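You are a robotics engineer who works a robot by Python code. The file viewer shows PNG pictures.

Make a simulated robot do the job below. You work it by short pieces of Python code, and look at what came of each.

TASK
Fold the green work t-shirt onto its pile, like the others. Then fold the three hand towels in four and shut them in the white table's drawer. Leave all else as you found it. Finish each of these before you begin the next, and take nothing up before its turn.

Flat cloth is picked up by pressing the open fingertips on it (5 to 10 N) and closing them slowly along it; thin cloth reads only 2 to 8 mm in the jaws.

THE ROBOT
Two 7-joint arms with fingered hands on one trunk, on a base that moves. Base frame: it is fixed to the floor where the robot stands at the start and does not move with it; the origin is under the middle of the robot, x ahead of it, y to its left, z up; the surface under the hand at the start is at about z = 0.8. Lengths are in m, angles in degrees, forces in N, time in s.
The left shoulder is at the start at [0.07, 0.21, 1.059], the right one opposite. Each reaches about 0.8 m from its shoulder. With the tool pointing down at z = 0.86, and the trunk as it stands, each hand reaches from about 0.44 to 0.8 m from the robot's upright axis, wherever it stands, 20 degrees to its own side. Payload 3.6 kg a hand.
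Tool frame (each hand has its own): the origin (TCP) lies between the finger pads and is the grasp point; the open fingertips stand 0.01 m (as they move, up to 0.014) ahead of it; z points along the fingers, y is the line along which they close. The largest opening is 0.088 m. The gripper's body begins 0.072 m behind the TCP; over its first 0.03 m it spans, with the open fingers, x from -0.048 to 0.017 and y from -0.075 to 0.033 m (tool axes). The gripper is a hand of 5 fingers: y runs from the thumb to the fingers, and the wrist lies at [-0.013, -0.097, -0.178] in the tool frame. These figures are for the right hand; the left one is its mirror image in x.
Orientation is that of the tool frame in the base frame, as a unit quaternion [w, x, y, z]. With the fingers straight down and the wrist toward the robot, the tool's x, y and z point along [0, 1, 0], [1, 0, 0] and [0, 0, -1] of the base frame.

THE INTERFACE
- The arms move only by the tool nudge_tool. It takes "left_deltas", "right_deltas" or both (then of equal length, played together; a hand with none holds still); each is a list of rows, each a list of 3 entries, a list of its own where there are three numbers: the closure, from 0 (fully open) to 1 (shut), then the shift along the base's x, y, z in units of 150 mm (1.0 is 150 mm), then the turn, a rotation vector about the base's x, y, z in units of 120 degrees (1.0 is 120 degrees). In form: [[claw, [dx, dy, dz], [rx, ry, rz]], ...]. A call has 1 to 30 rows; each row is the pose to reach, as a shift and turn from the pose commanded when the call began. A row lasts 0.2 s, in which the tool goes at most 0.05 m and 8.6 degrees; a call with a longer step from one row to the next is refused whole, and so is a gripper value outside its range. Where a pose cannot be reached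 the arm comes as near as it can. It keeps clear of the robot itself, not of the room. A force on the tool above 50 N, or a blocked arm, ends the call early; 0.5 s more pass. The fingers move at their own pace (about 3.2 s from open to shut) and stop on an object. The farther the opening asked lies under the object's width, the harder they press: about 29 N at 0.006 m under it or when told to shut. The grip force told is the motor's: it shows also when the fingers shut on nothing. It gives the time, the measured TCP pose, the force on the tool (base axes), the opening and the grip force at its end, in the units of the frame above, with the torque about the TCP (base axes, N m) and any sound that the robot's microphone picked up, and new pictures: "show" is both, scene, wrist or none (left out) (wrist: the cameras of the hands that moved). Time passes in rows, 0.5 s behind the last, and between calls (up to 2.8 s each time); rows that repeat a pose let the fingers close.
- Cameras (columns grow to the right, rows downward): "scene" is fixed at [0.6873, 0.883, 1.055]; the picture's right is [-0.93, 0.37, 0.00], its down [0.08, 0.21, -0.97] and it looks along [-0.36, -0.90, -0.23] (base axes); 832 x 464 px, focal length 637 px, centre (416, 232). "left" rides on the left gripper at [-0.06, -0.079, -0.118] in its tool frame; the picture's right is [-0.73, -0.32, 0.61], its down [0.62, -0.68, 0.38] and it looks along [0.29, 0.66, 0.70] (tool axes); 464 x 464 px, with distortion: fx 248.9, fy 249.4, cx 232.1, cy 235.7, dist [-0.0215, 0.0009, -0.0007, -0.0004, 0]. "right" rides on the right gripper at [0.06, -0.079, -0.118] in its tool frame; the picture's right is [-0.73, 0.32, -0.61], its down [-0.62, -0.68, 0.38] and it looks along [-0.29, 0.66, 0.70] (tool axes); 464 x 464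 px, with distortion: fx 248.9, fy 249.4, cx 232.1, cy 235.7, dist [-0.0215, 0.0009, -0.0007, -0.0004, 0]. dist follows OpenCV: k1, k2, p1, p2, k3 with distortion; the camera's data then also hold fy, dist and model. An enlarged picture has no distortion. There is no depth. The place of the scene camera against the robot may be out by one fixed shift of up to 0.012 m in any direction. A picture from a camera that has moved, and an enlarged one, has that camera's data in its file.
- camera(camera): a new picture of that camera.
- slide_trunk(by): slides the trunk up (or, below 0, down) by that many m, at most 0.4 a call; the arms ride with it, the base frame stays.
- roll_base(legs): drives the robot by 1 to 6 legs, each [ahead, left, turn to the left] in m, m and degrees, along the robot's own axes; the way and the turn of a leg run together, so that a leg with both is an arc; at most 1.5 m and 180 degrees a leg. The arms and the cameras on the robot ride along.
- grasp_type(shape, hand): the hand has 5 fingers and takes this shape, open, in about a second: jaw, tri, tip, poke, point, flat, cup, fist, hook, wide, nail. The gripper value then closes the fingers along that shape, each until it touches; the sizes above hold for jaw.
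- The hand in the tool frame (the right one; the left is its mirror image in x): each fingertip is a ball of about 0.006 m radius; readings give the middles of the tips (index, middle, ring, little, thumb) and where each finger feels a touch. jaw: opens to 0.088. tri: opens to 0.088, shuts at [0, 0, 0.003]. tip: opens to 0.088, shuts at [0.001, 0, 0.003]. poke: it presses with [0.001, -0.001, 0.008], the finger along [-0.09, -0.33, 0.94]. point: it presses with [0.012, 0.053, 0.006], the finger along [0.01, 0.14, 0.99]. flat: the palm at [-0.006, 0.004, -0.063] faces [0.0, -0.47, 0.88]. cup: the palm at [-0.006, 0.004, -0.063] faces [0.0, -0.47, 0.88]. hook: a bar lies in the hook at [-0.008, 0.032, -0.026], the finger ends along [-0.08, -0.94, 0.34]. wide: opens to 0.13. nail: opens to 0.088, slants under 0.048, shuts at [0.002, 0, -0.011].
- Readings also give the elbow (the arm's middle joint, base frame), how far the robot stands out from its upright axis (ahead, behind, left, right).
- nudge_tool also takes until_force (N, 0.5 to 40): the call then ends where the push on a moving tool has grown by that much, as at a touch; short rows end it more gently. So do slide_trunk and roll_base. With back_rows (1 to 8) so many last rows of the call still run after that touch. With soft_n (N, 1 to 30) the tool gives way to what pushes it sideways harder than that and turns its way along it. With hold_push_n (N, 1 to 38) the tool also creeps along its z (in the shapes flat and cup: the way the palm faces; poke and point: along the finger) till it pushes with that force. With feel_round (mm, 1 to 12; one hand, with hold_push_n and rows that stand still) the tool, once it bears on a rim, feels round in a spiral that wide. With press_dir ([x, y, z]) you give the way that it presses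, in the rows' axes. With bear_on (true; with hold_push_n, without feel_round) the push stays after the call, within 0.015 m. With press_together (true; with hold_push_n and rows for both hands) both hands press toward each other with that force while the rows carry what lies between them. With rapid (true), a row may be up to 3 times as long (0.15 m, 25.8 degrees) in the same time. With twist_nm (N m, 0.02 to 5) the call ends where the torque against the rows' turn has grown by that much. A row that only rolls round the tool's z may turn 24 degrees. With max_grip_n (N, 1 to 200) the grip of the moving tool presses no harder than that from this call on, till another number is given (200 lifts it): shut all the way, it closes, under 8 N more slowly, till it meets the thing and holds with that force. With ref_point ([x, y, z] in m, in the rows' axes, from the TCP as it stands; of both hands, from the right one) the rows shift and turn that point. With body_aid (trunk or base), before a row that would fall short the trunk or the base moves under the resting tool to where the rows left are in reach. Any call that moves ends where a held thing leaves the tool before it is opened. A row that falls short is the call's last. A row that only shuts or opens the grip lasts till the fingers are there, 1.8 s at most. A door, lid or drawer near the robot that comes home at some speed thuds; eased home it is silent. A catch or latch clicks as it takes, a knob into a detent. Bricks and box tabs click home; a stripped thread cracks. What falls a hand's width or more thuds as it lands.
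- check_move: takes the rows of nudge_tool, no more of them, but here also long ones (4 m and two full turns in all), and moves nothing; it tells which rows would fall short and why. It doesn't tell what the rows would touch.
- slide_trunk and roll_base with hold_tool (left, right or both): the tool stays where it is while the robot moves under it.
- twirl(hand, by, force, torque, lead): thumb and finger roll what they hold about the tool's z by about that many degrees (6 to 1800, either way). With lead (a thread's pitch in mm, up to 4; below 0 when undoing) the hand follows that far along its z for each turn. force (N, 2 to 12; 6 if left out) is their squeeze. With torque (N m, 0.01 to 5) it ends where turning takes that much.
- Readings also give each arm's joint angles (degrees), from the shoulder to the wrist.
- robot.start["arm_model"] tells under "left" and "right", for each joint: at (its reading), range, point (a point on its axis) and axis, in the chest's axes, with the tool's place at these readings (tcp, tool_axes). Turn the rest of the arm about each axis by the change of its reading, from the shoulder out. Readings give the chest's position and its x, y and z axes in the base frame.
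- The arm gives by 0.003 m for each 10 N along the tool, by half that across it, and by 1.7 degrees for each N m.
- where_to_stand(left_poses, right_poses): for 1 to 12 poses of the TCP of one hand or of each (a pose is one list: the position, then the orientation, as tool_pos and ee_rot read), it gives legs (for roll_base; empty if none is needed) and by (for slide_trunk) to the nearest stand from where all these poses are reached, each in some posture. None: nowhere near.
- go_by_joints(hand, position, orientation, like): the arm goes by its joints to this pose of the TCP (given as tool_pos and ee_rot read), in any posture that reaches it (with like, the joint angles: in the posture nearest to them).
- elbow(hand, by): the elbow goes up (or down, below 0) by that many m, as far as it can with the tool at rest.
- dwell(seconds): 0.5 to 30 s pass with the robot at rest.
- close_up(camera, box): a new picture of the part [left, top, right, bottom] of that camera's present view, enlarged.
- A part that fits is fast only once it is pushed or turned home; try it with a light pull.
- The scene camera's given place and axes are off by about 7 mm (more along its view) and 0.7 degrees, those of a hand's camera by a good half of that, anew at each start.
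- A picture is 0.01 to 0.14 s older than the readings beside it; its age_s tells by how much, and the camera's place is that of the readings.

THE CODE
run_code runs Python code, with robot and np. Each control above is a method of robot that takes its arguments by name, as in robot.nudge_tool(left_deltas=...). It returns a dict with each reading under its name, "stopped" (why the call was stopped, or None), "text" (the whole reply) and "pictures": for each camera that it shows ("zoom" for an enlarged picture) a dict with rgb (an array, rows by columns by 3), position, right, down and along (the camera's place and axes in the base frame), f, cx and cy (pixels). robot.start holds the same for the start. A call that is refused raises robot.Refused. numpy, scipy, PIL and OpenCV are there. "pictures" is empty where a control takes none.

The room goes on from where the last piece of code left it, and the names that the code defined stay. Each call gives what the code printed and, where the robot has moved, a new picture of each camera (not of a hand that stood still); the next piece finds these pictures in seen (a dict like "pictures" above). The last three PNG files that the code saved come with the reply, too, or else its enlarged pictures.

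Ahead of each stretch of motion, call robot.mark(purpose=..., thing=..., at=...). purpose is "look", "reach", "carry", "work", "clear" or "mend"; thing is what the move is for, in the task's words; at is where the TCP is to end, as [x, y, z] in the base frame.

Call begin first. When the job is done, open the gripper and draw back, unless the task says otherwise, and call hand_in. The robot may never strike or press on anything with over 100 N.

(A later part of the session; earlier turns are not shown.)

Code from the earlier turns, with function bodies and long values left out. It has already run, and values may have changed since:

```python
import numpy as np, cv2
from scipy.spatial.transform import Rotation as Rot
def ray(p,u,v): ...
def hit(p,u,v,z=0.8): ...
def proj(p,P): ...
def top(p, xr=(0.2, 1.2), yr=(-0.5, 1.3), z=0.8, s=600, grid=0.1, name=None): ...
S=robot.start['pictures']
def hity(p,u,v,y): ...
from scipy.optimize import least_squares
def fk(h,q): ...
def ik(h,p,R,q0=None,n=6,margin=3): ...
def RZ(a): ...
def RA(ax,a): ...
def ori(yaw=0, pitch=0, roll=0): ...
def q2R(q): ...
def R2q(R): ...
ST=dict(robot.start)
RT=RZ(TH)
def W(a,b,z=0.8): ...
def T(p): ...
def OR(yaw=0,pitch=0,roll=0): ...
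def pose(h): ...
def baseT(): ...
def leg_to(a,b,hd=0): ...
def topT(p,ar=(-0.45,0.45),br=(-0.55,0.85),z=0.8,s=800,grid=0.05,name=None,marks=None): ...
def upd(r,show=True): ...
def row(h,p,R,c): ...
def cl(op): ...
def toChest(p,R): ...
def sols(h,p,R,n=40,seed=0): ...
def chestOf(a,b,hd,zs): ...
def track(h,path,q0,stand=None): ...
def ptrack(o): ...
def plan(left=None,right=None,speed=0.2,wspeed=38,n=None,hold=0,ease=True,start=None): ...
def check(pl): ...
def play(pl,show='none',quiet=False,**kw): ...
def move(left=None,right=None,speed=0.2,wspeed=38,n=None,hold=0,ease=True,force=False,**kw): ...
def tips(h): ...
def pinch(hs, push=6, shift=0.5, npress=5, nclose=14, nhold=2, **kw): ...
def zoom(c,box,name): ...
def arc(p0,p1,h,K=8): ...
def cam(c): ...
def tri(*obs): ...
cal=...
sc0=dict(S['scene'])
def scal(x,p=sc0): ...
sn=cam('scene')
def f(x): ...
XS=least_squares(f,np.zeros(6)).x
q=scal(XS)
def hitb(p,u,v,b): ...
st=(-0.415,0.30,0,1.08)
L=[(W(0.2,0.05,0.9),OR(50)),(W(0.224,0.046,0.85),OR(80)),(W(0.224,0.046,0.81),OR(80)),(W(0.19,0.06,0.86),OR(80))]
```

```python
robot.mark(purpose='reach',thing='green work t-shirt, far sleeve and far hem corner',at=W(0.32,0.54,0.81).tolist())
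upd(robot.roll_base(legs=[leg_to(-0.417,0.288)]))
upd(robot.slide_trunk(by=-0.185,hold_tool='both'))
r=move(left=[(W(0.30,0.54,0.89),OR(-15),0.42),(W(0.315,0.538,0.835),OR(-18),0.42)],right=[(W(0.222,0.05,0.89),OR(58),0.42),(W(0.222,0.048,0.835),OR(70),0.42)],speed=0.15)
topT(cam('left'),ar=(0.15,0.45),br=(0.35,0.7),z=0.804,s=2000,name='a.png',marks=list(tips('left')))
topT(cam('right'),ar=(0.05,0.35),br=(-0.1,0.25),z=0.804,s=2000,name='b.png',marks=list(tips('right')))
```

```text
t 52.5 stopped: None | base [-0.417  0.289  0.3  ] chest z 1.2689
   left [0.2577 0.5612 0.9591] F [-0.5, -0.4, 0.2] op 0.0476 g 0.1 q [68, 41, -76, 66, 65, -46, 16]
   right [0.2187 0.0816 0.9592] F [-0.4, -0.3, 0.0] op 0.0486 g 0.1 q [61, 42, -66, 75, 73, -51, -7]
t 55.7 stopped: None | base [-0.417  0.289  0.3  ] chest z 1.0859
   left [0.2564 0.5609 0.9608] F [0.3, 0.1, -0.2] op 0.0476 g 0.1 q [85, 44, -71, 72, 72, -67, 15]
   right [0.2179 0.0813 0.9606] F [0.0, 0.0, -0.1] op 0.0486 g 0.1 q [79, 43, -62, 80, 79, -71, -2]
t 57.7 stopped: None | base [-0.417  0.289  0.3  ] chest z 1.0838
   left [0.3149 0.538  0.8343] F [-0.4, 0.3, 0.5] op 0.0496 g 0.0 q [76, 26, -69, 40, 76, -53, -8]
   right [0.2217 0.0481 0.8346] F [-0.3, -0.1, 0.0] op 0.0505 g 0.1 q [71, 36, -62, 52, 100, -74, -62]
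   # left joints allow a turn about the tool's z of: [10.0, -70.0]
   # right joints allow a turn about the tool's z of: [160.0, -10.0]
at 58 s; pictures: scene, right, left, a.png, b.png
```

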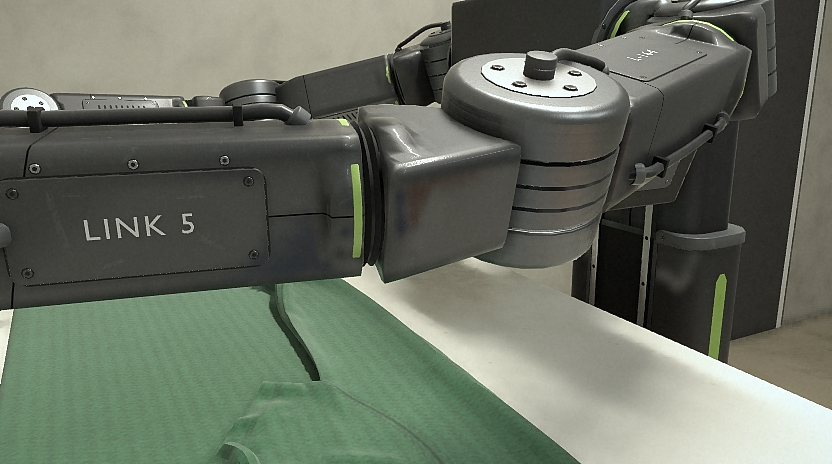

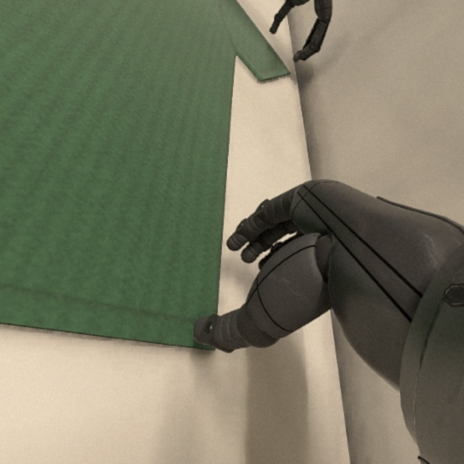

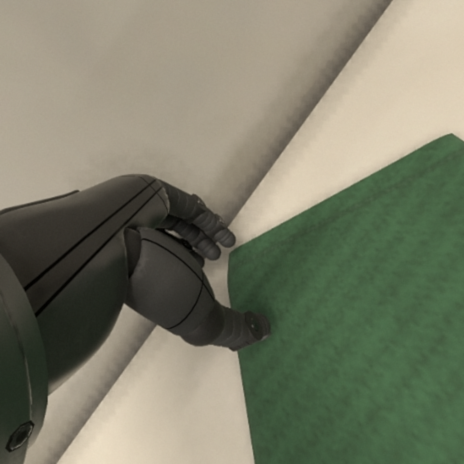

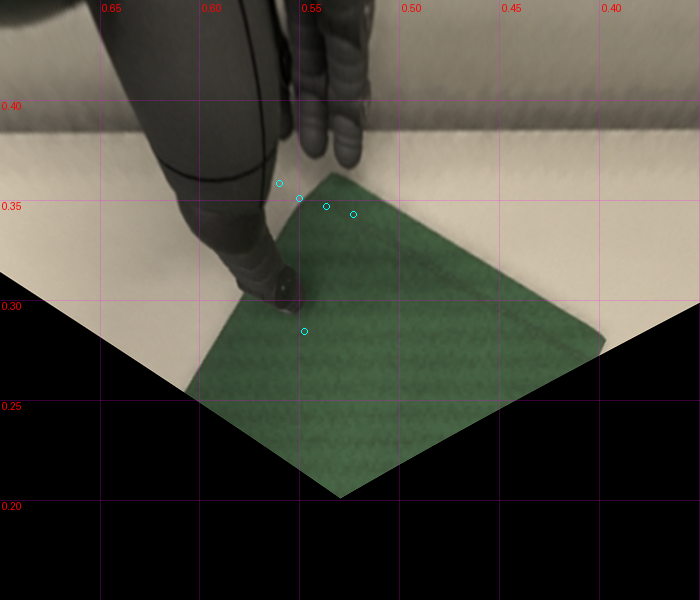

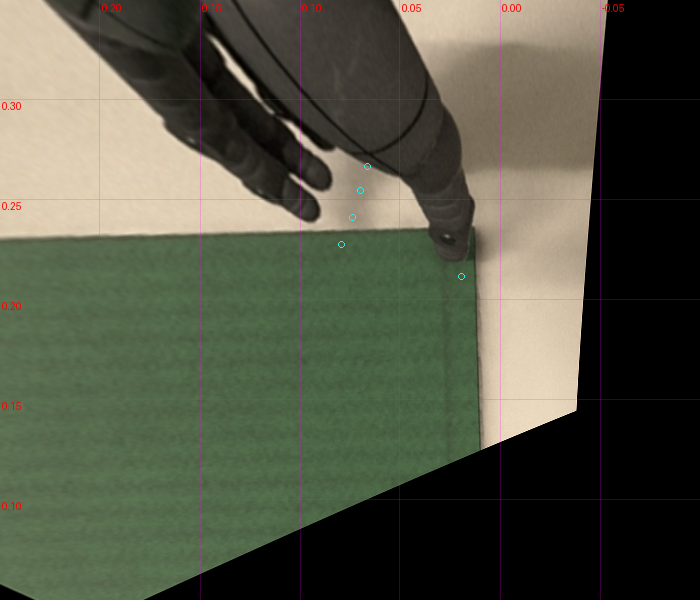

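```python
move(left=[(W(0.317,0.537,0.815),OR(-18),0.42)],right=[(W(0.213,0.051,0.815),OR(73),0.42)],n=3,quiet=True)
robot.mark(purpose='work',thing='green work t-shirt: pinch the far sleeve and hem corner',at=W(0.30,0.543,0.811).tolist())
r=pinch(['left','right'],shift={'left':-0.35,'right':0.35},npress=4,nclose=12)
zoom('left',[150,150,380,380],'a.png'); zoom('right',[120,180,350,410],'b.png');
```

```text
t 63.3 stopped: None | base [-0.417  0.289  0.3  ] chest z 1.0839
   left [0.301  0.5414 0.8118] F [-0.4, -0.2, 7.0] op 0.0075 g 29.1 q [72, 30, -69, 46, 74, -51, -5]
   right [0.2183 0.0676 0.8115] F [1.0, -0.9, 6.8] op 0.0063 g 29.2 q [69, 34, -62, 51, 100, -73, -65]
   # left joints allow a turn about the tool's z of: [20.0, -80.0]
   # right joints allow a turn about the tool's z of: [160.0, -10.0]
at 63 s; pictures: scene, right, left, a.png, b.png
```

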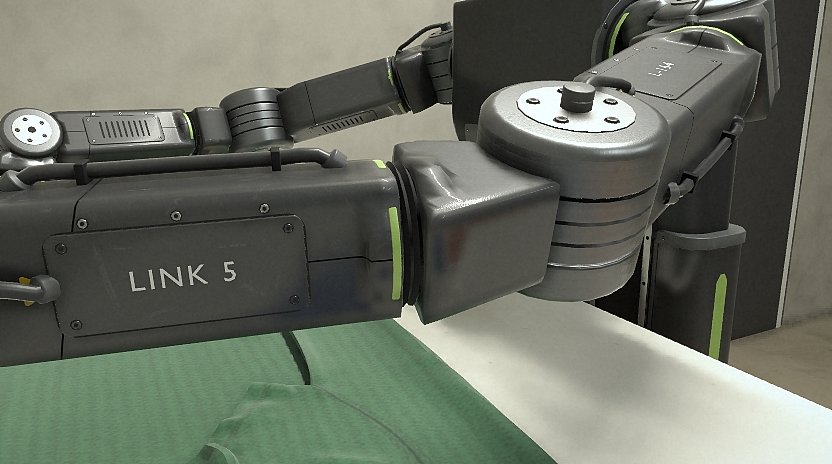

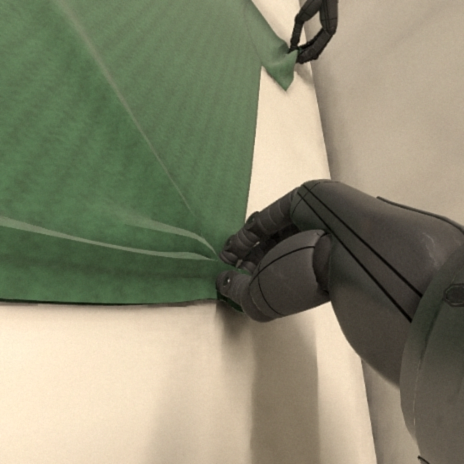

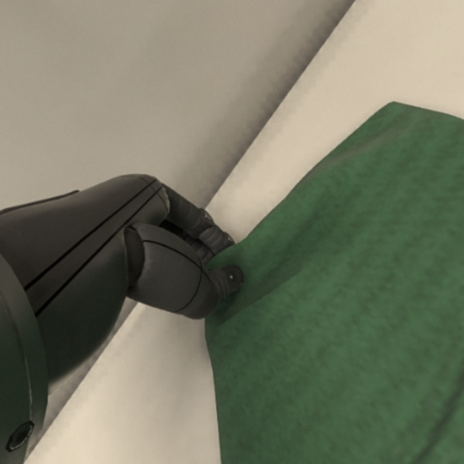

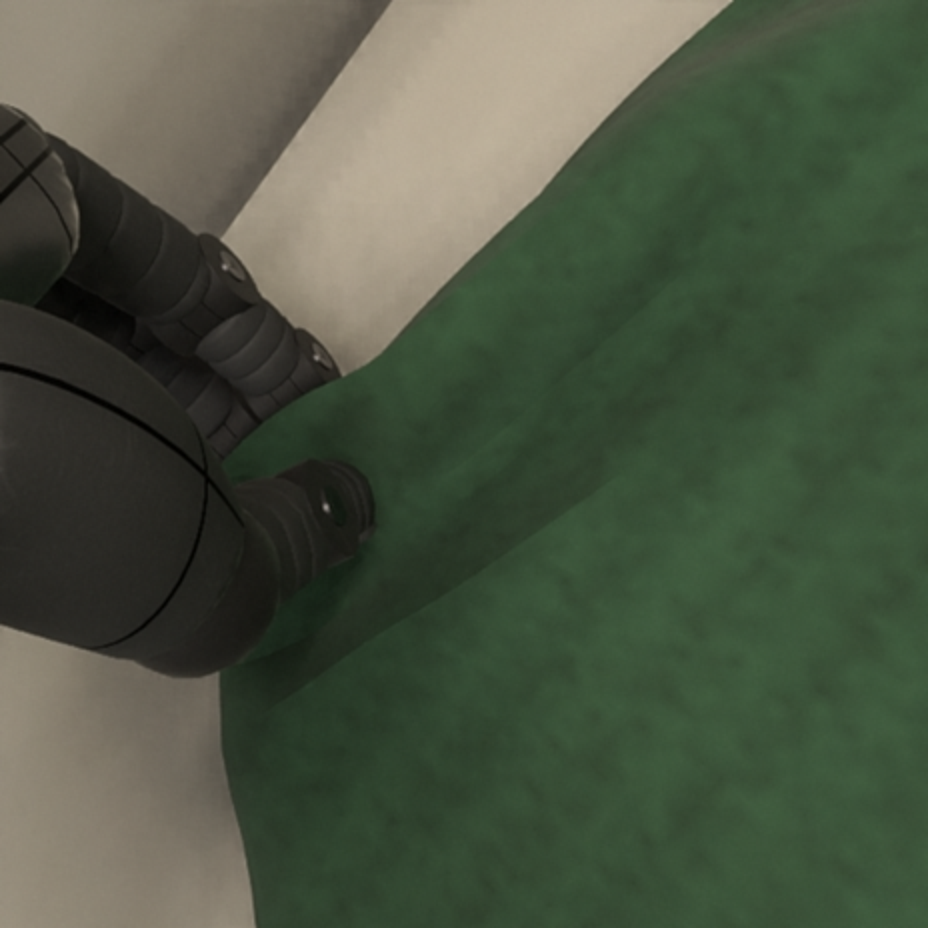

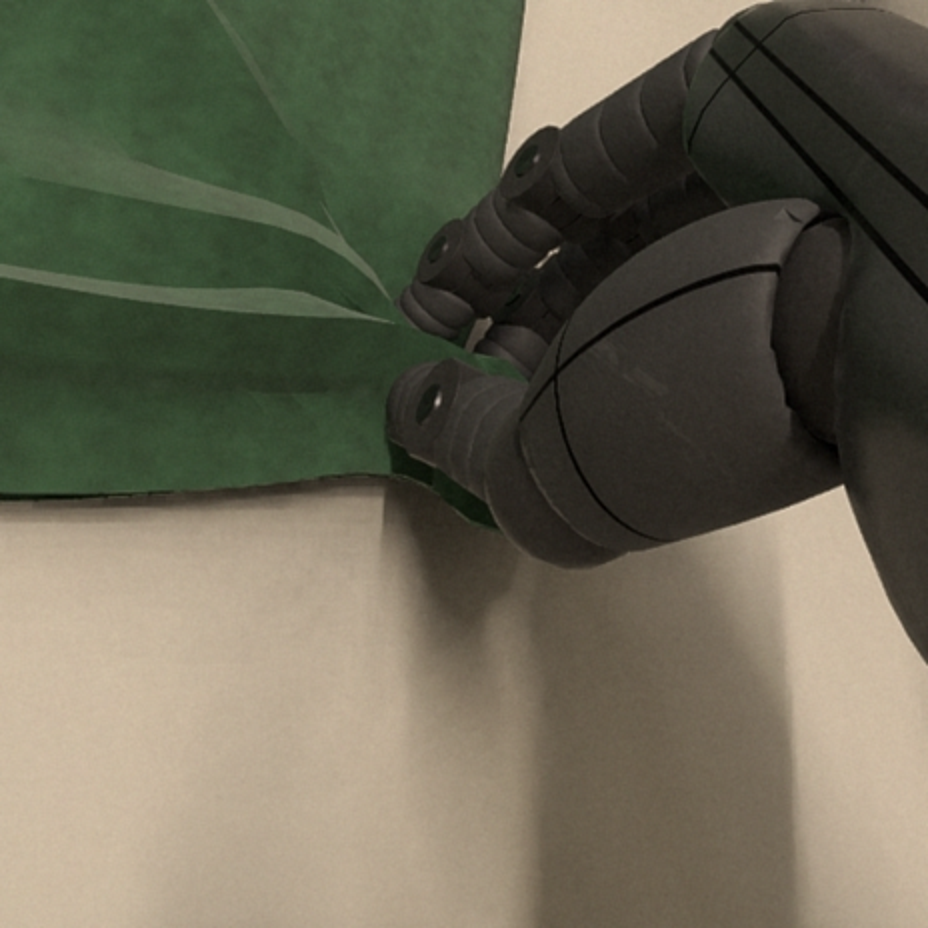

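```python
robot.mark(purpose='work',thing='green work t-shirt: fold the far side in',at=W(0.0,0.535,0.835).tolist())
move(left=[(W(0.29,0.541,0.85),OR(-18,3),1),(W(0.255,0.54,0.895),OR(-18,8),1),(W(0.205,0.538,0.92),OR(-18,14),1)],
     right=[(W(0.215,0.067,0.826),OR(72),1),(W(0.205,0.066,0.842),OR(71),1),(W(0.19,0.066,0.85),OR(70),1)],speed=0.13,quiet=True)
upd(robot.roll_base(legs=[[-0.08,0,0]]))
r=move(left=[(W(0.06,0.536,0.905),OR(-18,20),1),(W(0.018,0.535,0.872),OR(-18,23),1),(W(0.0,0.535,0.84),OR(-18,24),1)],
     right=[(W(0.103,0.064,0.844),OR(70),1),(W(0.098,0.063,0.835),OR(70),1),(W(0.096,0.062,0.826),OR(70),1)],speed=0.13)
topT(cam('right'),ar=(-0.3,0.35),br=(-0.1,0.8),z=0.806,s=1100,name='a.png');topT(cam('left'),ar=(-0.3,0.35),br=(-0.1,0.8),z=0.81,s=1100,name='b.png');
```

```text
t 67.1 stopped: None | base [-0.499  0.291  0.4  ] chest z 1.0839
   left [0.1211 0.5386 0.9166] F [-0.3, 0.3, -0.4] op 0.0027 g 28.6 q [70, 58, -67, 99, 61, -51, 26]
   right [0.1071 0.0657 0.8474] F [-0.1, -0.2, -0.3] op 0.0026 g 29.1 q [68, 42, -61, 68, 98, -72, -52]
t 70.1 stopped: None | base [-0.5    0.291  0.4  ] chest z 1.0838
   left [0.0018 0.5354 0.8385] F [0.0, -0.1, 0.0] op 0.0027 g 29.2 q [43, 77, -64, 127, 18, -34, 63]
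   right [0.097  0.0623 0.8254] F [-0.1, -0.2, 0.6] op 0.0015 g 29.1 q [65, 44, -61, 71, 98, -70, -53]
   # left joints allow a turn about the tool's z of: [10.0, -50.0]
   # right joints allow a turn about the tool's z of: [160.0, -20.0]
at 71 s; pictures: scene, right, left, a.png, b.png
```

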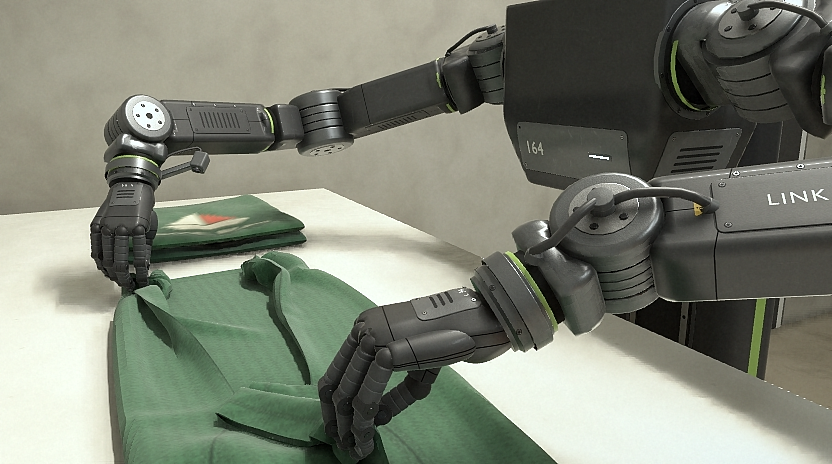

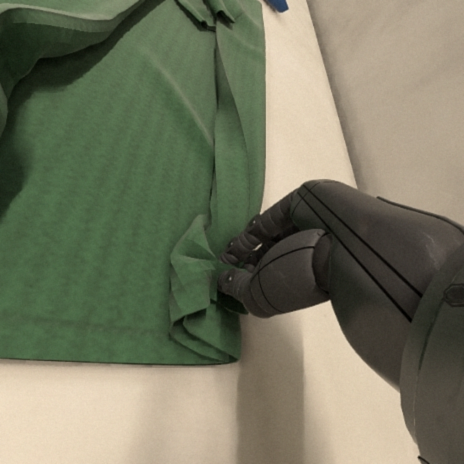

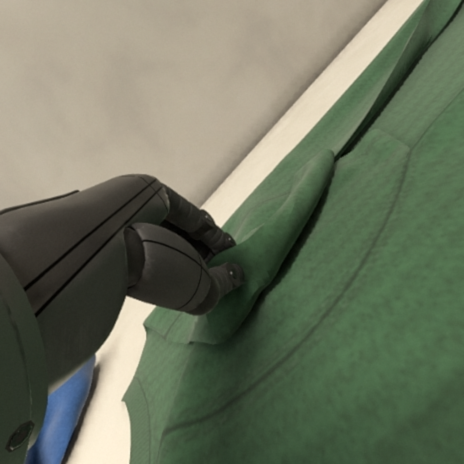

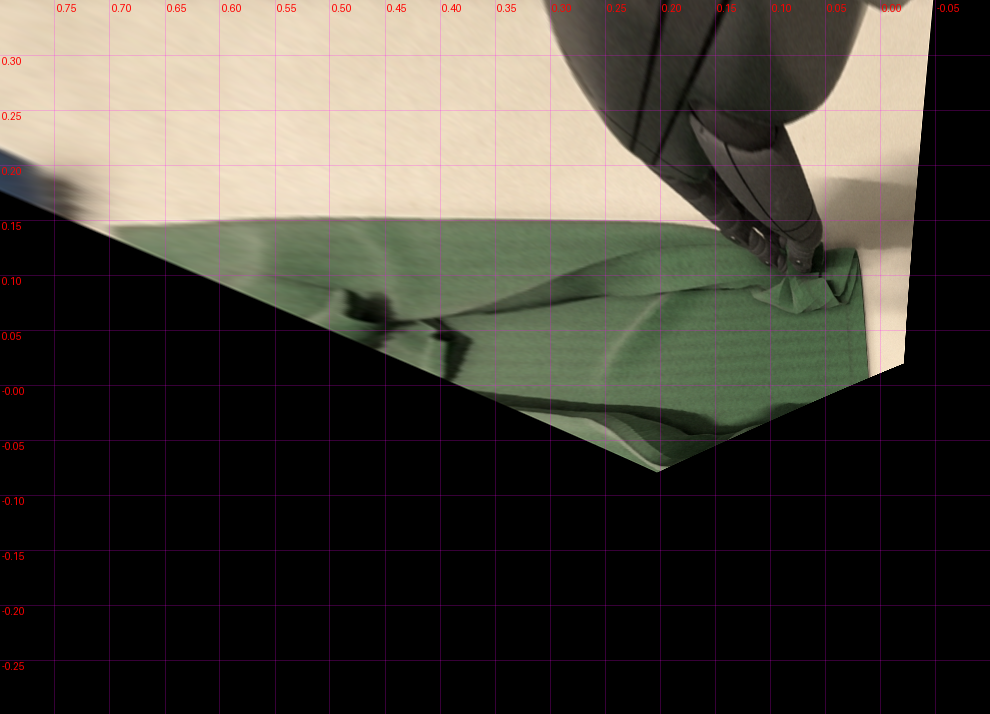

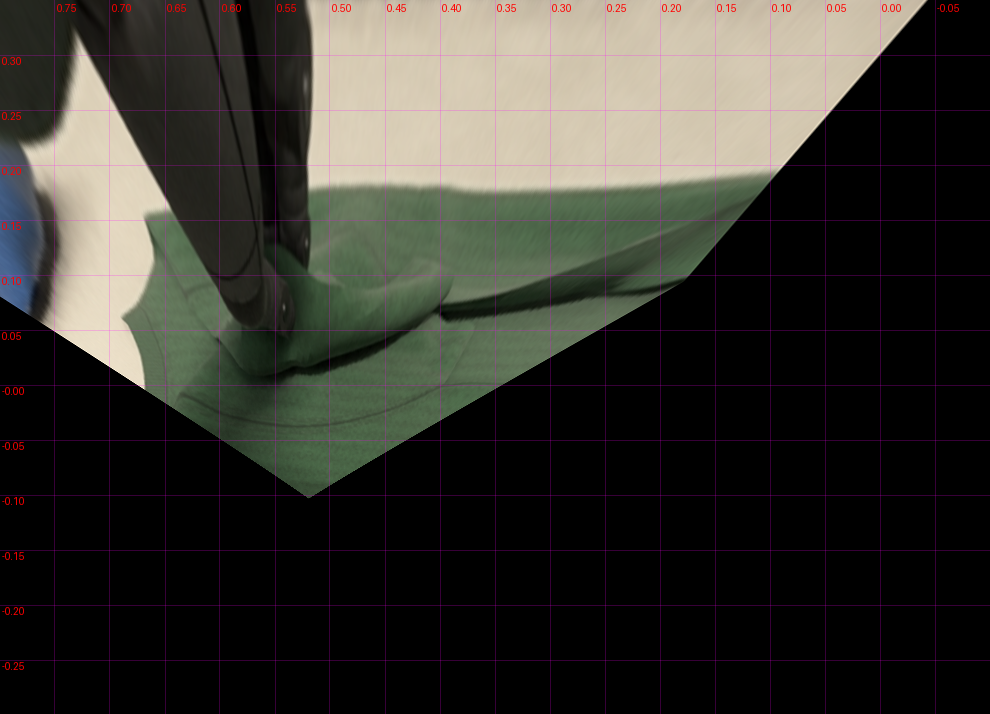

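```python
robot.mark(purpose='clear',thing='green work t-shirt: let go and brush the far sleeve flat',at=W(-0.11,0.52,0.9).tolist())
move(left=[(W(-0.008,0.534,0.836),OR(-24,16),1),(W(-0.02,0.53,0.836),OR(-32,8),0.62)],right=[(W(0.1,0.06,0.826),OR(70),0.9),(W(0.103,0.055,0.828),OR(70),0.55)],n=8,ease=False,quiet=True)
pl=plan(left=[(W(-0.06,0.522,0.834),OR(-42,0),0.6),(W(-0.10,0.52,0.835),OR(-50,-4),0.6),(W(-0.115,0.52,0.86),OR(-55,-6),0.55),(W(-0.09,0.5,0.92),OR(-60,-5),0.5)],
        right=[(W(0.1,0.055,0.86),OR(68),0.5),(W(0.08,0.05,0.89),OR(65),0.45),(W(0.05,0.045,0.91),OR(62),0.42),(W(0.0,0.04,0.92),OR(60),0.4)],speed=0.12)
print(check(pl))
```

```text
True
at 73 s; pictures: scene, right, left
```

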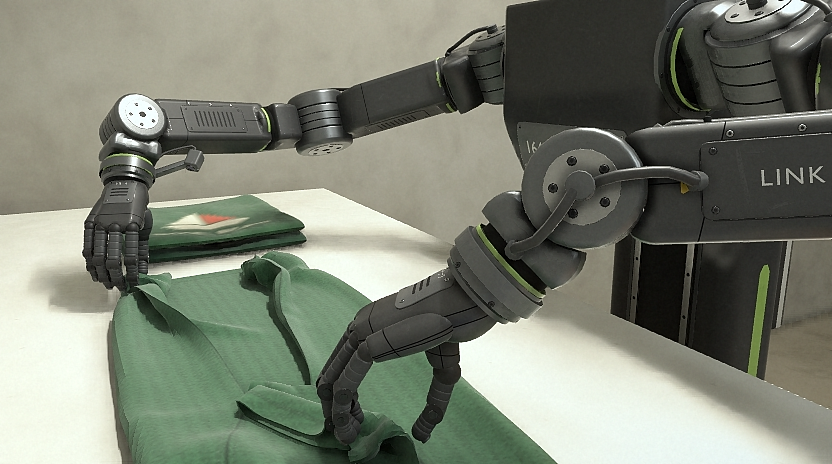

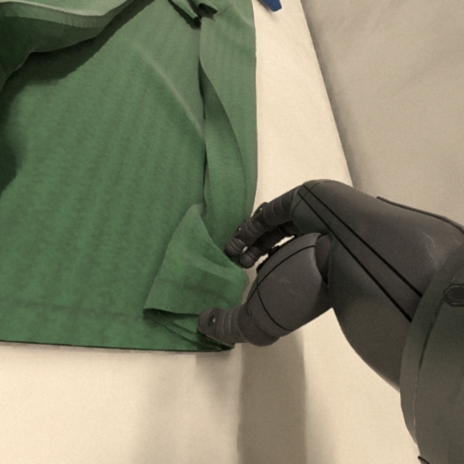

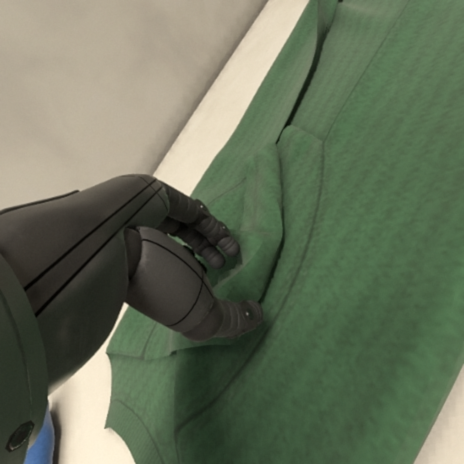

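```python
r=play(pl)
topT(cam('right'),ar=(-0.3,0.35),br=(-0.55,0.6),z=0.81,s=1000,name='a.png');topT(cam('left'),ar=(-0.3,0.35),br=(-0.1,0.8),z=0.81,s=1100,name='b.png');
```

```text
t 75.0 stopped: None | base [-0.5    0.291  0.4  ] chest z 1.0842
   left [-0.0895  0.4994  0.92  ] F [-0.2, 0.6, -0.1] op 0.0428 g 0.1 q [73, 74, -66, 127, 95, -67, -8]
   right [3.000e-04 3.930e-02 9.204e-01] F [0.1, -0.5, -0.5] op 0.0519 g 0.1 q [67, 67, -58, 105, 99, -68, -26]
   # left joints allow a turn about the tool's z of: [90.0, -50.0]
   # right joints allow a turn about the tool's z of: [140.0, -60.0]
at 75 s; pictures: scene, right, left, a.png, b.png
```

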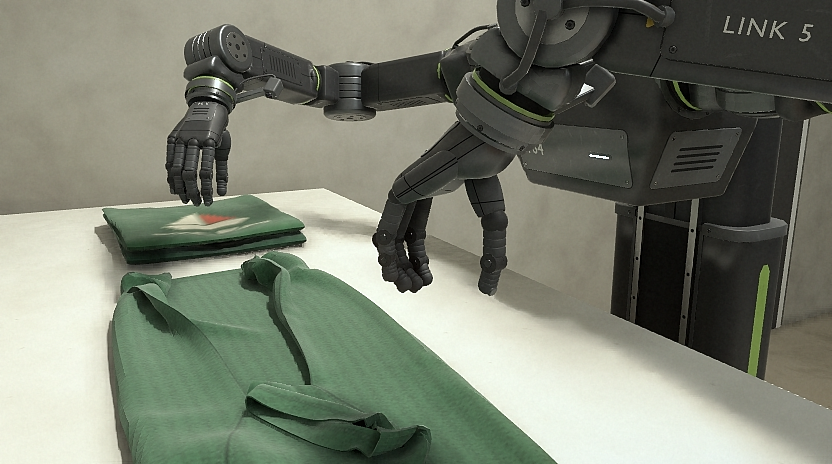

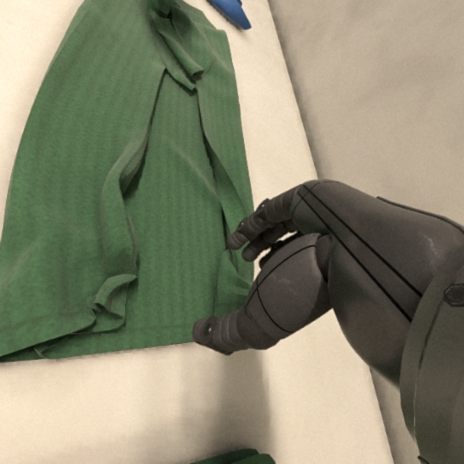

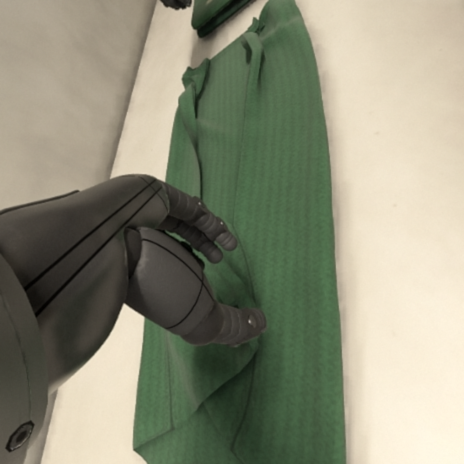

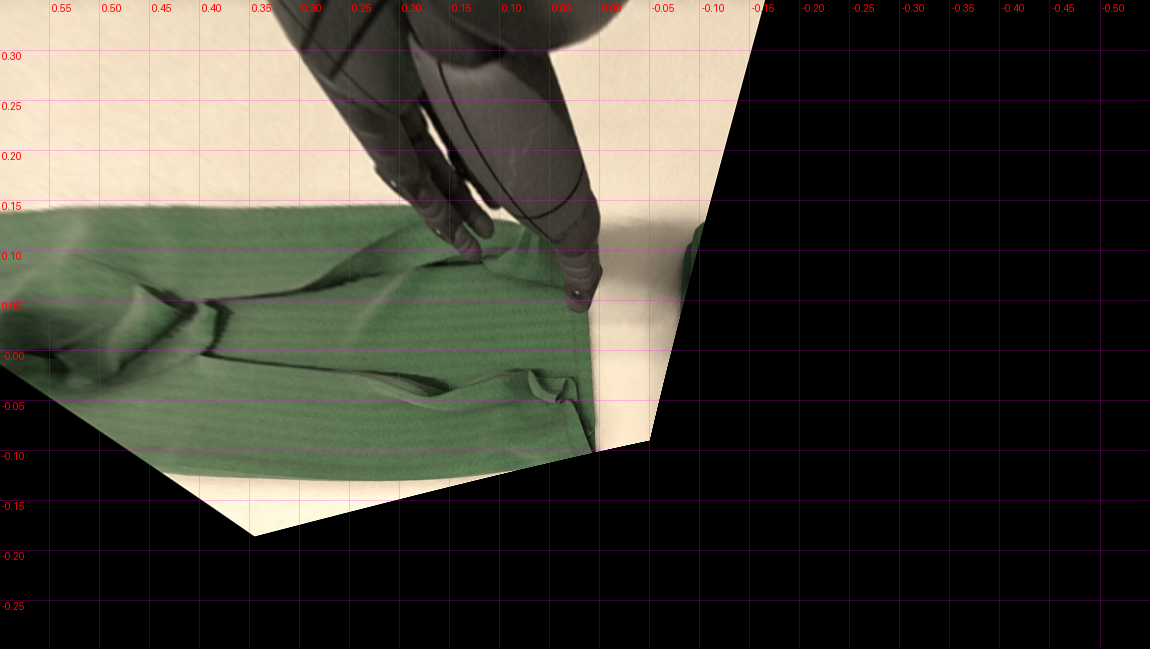

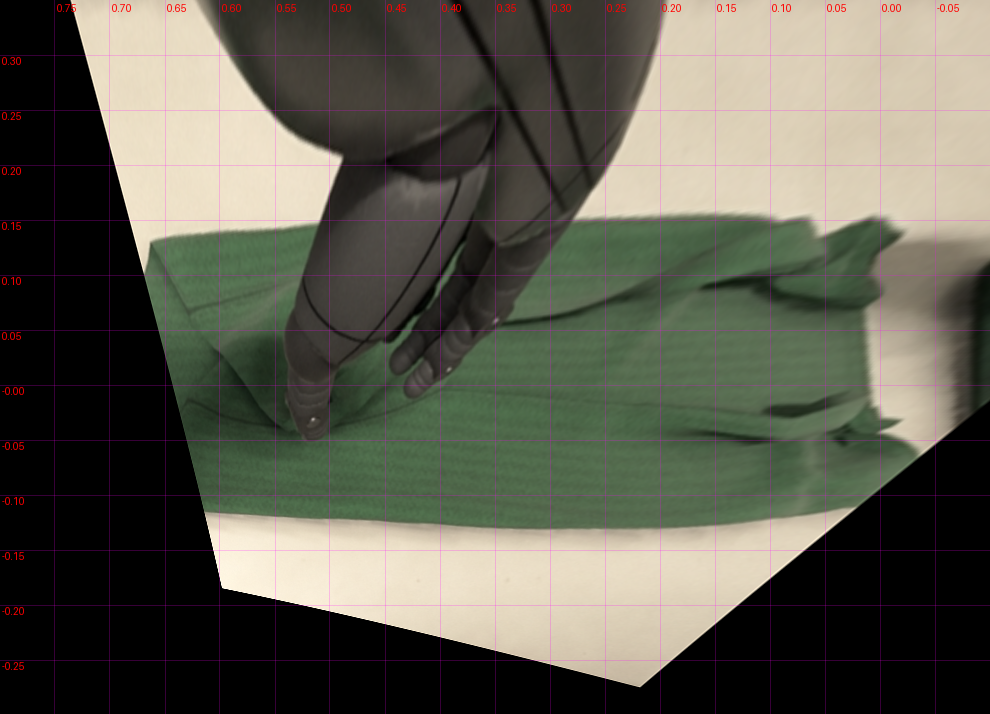

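```python
za=zoom('scene',[220,340,442,464],'a.png'); zb=zoom('scene',[90,180,350,325],'b.png'); zc=zoom('right',[120,0,250,130],'c.png')
```

```text
at 75 s; pictures: a.png, b.png, c.png
```

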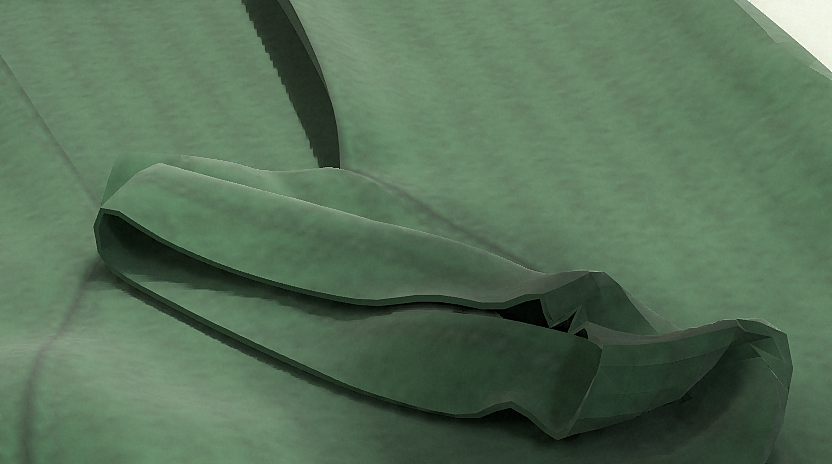

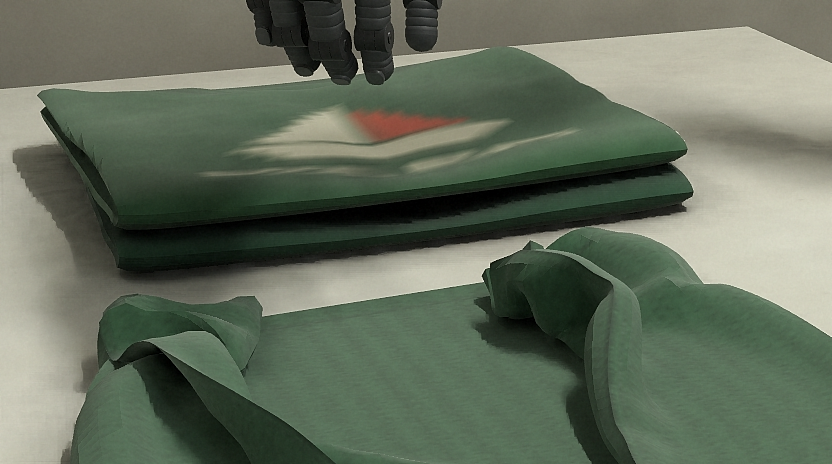

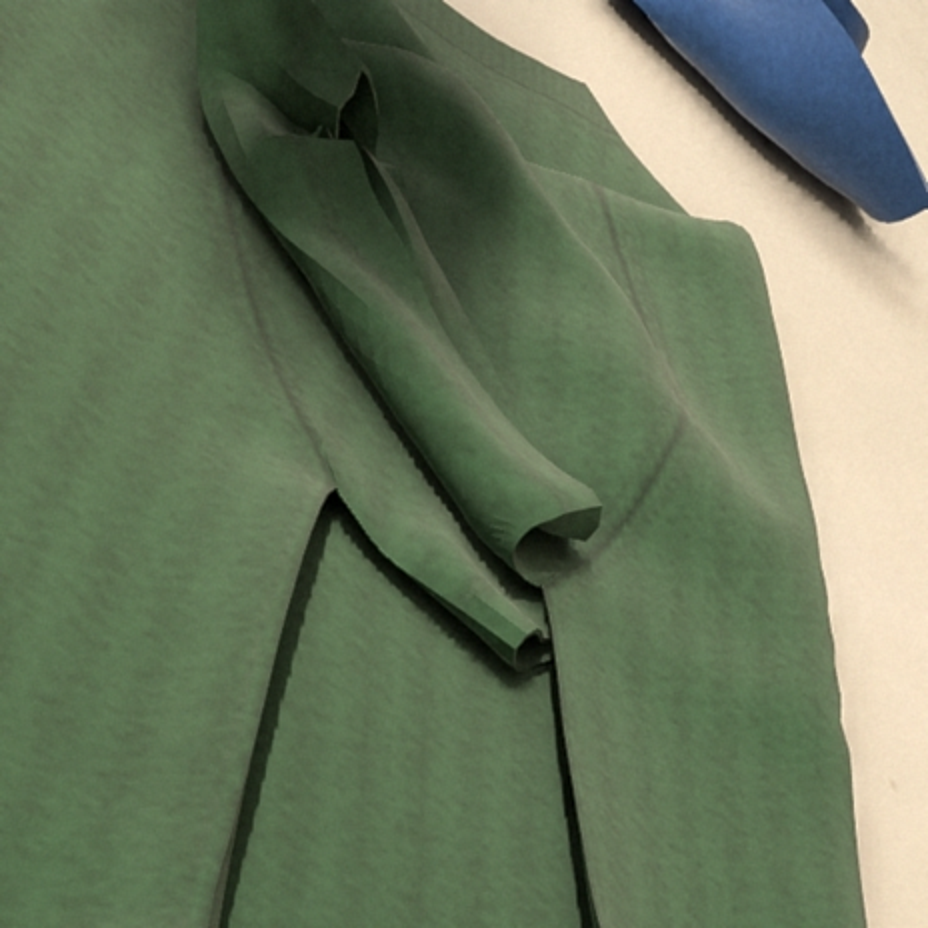

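```python
def trackS(h,items,q0):
    q=q0; out=[]
    for (p,R,st) in items:
        o=track(h,[(p,R)],q,st)[0]; q=o[0]; out.append(o)
    return out
zs=1.25; A0=-0.46
s1=(A0,-0.05,0,zs); s2=(A0,-0.24,0,zs); s3=(A0,0.06,0,zs); s4=(A0,-0.27,0,zs)
for nm,h,a,yaw,pe in (('L far','left',0.10,-75,-30),('R near','right',-0.085,80,20),('L near','left',-0.085,-80,-40),('R far','right',0.10,75,20)):
    it=[(W(a,0.045,0.9),OR(yaw),s1),(W(a,0.045,0.812),OR(yaw),s1),(W(a,0.0,0.92),OR(yaw),s1),(W(a,-0.07,1.0),OR(yaw),s1),(W(a,-0.26,1.0),OR(yaw),s2),(W(a,-0.39,0.86),OR(yaw),s2),
        (W(a,0.2,0.9),OR(yaw),s3),(W(a,0.2,0.812),OR(yaw),s3),(W(a,0.06,1.05),OR(yaw),s3),(W(a,-0.27,1.05),OR(yaw,pe/2),s4),(W(a,-0.41,0.89),OR(yaw,pe),s4)]
    print(nm); ptrack(trackS(h,it,ST[h+'_joint angles']))
```

```text
L far
     [ 64  34 -79  75  96 -51 -45] margin 30 err 0.0 0.0
     [ 55  27 -76  61  97 -47 -58] margin 34 err 0.0 0.0
     [ 68  30 -82  76  94 -50 -38] margin 31 err 0.0 0.0
     [ 80  23 -88  78  96 -52 -25] margin 29 err 0.0 0.0
     [ 80  23 -89  78  97 -51 -25] margin 30 err 0.0 0.0
     [ 65  -9 -86  37  93 -43 -40] margin 14 err 0.0 0.0
     [ 65  39 -81  75 102 -51 -52] margin 30 err 0.0 0.0
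     [ 55  32 -76  60 101 -49 -64] margin 32 err 0.0 0.0
     [ 86  26 -89  81 102 -55 -25] margin 26 err 0.0 0.0
     [  98   16 -104   72  110  -61  -24] margin 20 err 0.0 0.0
     [ 72 -22 -90  22  80 -62 -30] margin 1 err 0.008 8.5
R near
     [ 58  20 -88 106  55 -53   7] margin 28 err 0.0 0.0
     [ 48  18 -88  94  50 -45  -2] margin 36 err 0.0 0.0
     [ 63  29 -90 114  59 -51   7] margin 30 err 0.0 0.0
     [ 77  43 -90 126  75 -51   3] margin 18 err 0.0 0.0
     [ 78  43 -92 126  75 -50   3] margin 18 err 0.0 0.0
     [ 54  61 -89 115  81 -38 -34] margin 29 err 0.0 0.0
     [ 61  12 -91  99  55 -51  10] margin 30 err 0.0 0.0
     [ 49  10 -90  87  50 -45   1] margin 33 err 0.0 0.0
     [ 86  40 -90 126  81 -53   8] margin 18 err 0.0 0.0
     [ 78  46 -86 129  78 -45   3] margin 15 err 0.0 0.0
     [ 28  64 -61 113 110 -34 -68] margin 31 err 0.0 0.0
L near
     [ 53  55 -81 120  73 -46 -20] margin 24 err 0.0 0.0
     [ 42  49 -82 108  69 -39 -28] margin 36 err 0.0 0.0
     [ 57  48 -83 121  68 -50  -9] margin 23 err 0.0 0.0
     [ 77  36 -90 123  72 -52   8] margin 21 err 0.0 0.0
     [ 79  36 -93 123  72 -50   9] margin 21 err 0.0 0.0
     [ 58  10 -94  93  53 -47   9] margin 33 err 0.0 0.0
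     [ 55  62 -84 120  81 -43 -30] margin 24 err 0.0 0.0
     [ 43  56 -82 108  78 -37 -38] margin 36 err 0.0 0.0
     [ 85  41 -89 126  81 -53   7] margin 18 err 0.0 0.0
     [ 106   25 -107  117   96  -58   10] margin 23 err 0.0 0.0
     [  82  -18 -114   67   92  -70    6] margin 5 err 0.0 0.0
R far
     [ 66   6 -81  58  84 -49 -30] margin 29 err 0.0 0.0
     [ 58  -3 -81  38  90 -43 -48] margin 20 err 0.0 0.0
     [ 69  15 -84  68  88 -49 -29] margin 32 err 0.0 0.0
     [ 80  28 -87  81  98 -53 -28] margin 28 err 0.0 0.0
     [ 81  28 -89  81  99 -52 -29] margin 29 err 0.0 0.0
     [ 61  37 -81  69 103 -50 -58] margin 31 err 0.0 0.0
     [ 68  -3 -86  48  89 -46 -31] margin 20 err 0.0 0.0
     [ 60 -18 -82  15  99 -42 -60] margin 5 err 0.0 0.4
     [ 87  26 -90  81 102 -54 -25] margin 27 err 0.0 0.0
     [ 80  30 -82  85 102 -49 -29] margin 32 err 0.0 0.0
     [ 46  39 -57  70 113 -52 -75] margin 29 err 0.0 0.0
at 75 s; pictures: none, as the robot has not moved
```

```python
robot.mark(purpose='reach',thing='green work t-shirt, both hem corners',at=W(-0.085,0.048,0.815).tolist())
upd(robot.slide_trunk(by=0.165,hold_tool='both'),False)
upd(robot.roll_base(legs=[leg_to(-0.46,-0.03)],hold_tool='right'))
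r=move(left=[(W(-0.08,0.07,0.895),OR(-76),0.3),(W(-0.085,0.05,0.86),OR(-82),0.25)],right=[(W(0.08,0.05,0.9),OR(72),0.3),(W(0.098,0.055,0.86),OR(78),0.25)],speed=0.15)
topT(cam('left'),ar=(-0.25,0.25),br=(-0.5,0.2),z=0.83,s=1400,name='c.png')
topT(cam('left'),ar=(-0.2,0.2),br=(-0.1,0.25),z=0.812,s=2000,name='a.png',marks=list(tips('left'))+list(tips('right')))
topT(cam('right'),ar=(-0.2,0.2),br=(-0.1,0.25),z=0.812,s=2000,name='b.png',marks=list(tips('left'))+list(tips('right')))
```

```text
t 85.0 stopped: None | base [-0.459 -0.025 -0.1  ] chest z 1.2495
   left [-0.0493  0.184   0.9204] F [0.4, 0.5, -0.4] op 0.0428 g 0.0 q [55, 70, -79, 120, 75, -46, -12]
   right [4.000e-04 4.670e-02 9.209e-01] F [-0.1, -0.6, 0.1] op 0.0519 g 0.1 q [56, 20, -77, 100, 48, -60, 17]
t 87.3 stopped: None | base [-0.459 -0.025 -0.1  ] chest z 1.2494
   left [-0.085   0.0507  0.8595] F [0.0, 0.2, -0.1] op 0.0655 g 0.1 q [50, 50, -84, 115, 68, -44, -20]
   right [0.0983 0.0554 0.8596] F [0.1, -0.1, 0.0] op 0.066 g 0.0 q [58, 5, -73, 55, 80, -52, -40]
   # left joints allow a turn about the tool's z of: [110.0, -70.0]
   # right joints allow a turn about the tool's z of: [90.0, -20.0]
at 87 s; pictures: scene, right, left, c.png, a.png, b.png
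```

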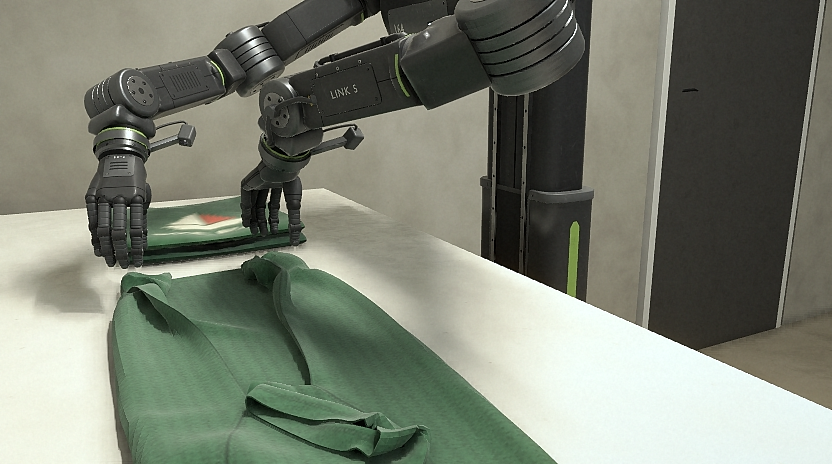

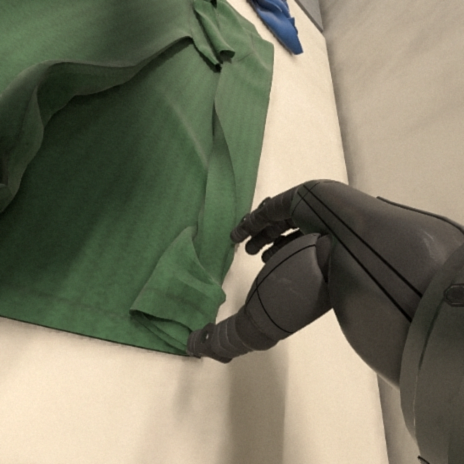

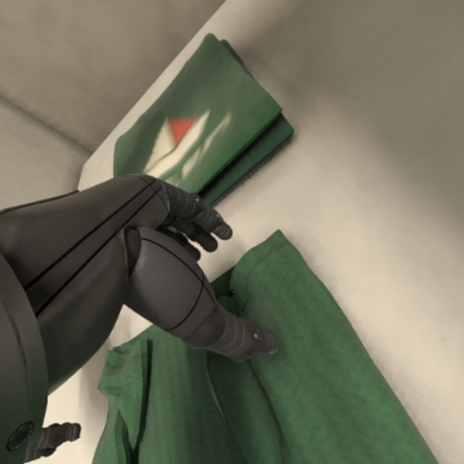

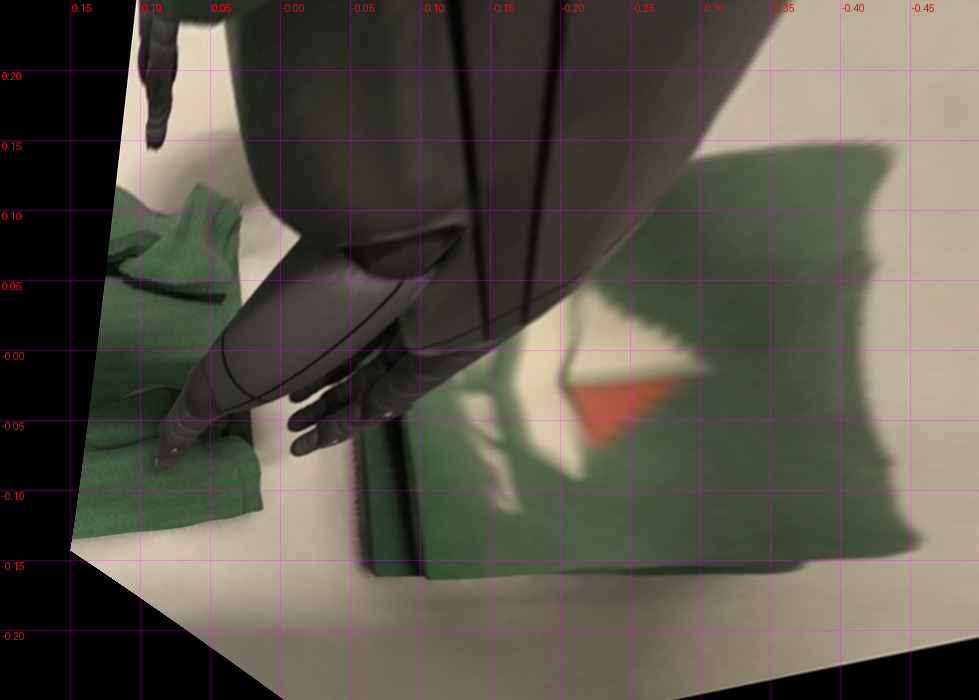

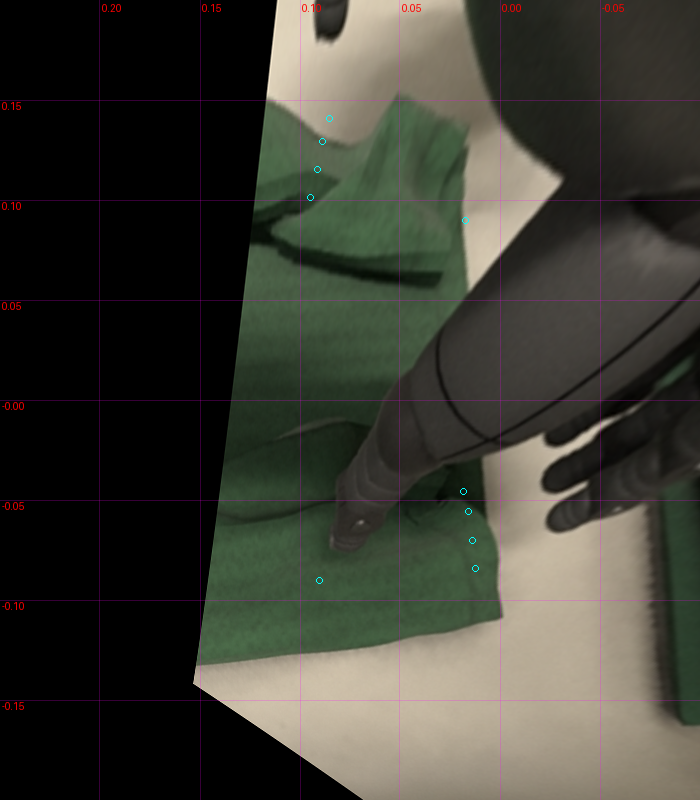

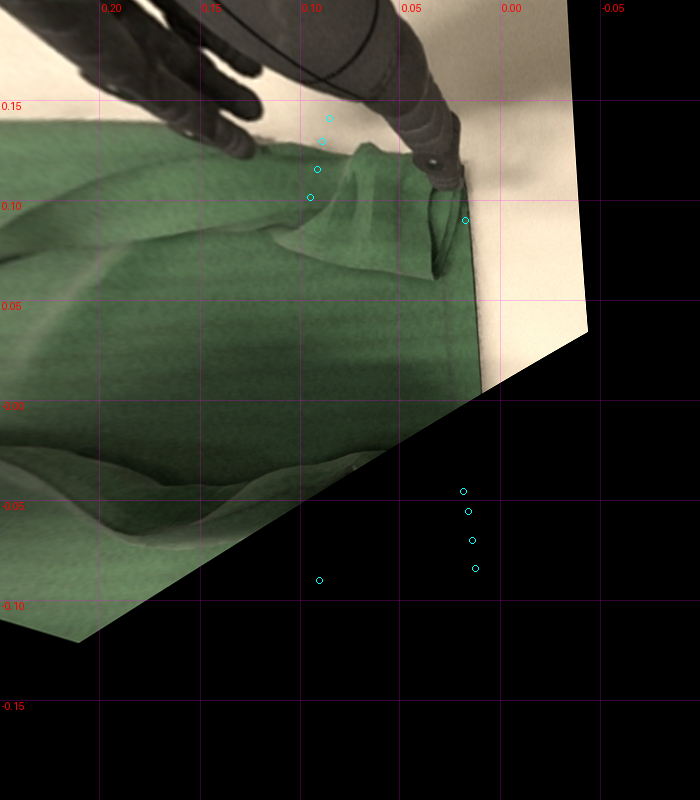

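```python
move(left=[(W(-0.085,0.057,0.819),OR(-82),0.25)],right=[(W(0.095,0.062,0.819),OR(80),0.25)],n=4,quiet=True)
robot.mark(purpose='work',thing='green work t-shirt: pinch both hem corners',at=W(-0.085,0.06,0.813).tolist())
r=pinch(['left','right'],push=7,shift={'left':-0.15,'right':0.15},npress=5,nclose=14)
zoom('left',[150,150,380,380],'a.png'); zoom('right',[120,180,350,410],'b.png');
```

```text
t 97.0 stopped: None | base [-0.459 -0.025 -0.1  ] chest z 1.2488
   left [-0.087   0.0645  0.8112] F [0.5, 0.0, 8.0] op 0.0099 g 28.8 q [47, 49, -87, 108, 70, -37, -28]
   right [0.0963 0.0718 0.8146] F [-2.0, -0.2, 6.7] op 0.01 g 28.8 q [56, -4, -71, 38, 83, -49, -54]
   # left joints allow a turn about the tool's z of: [110.0, -110.0]
   # right joints allow a turn about the tool's z of: [100.0, -10.0]
at 99 s; pictures: scene, right, left, a.png, b.png
```

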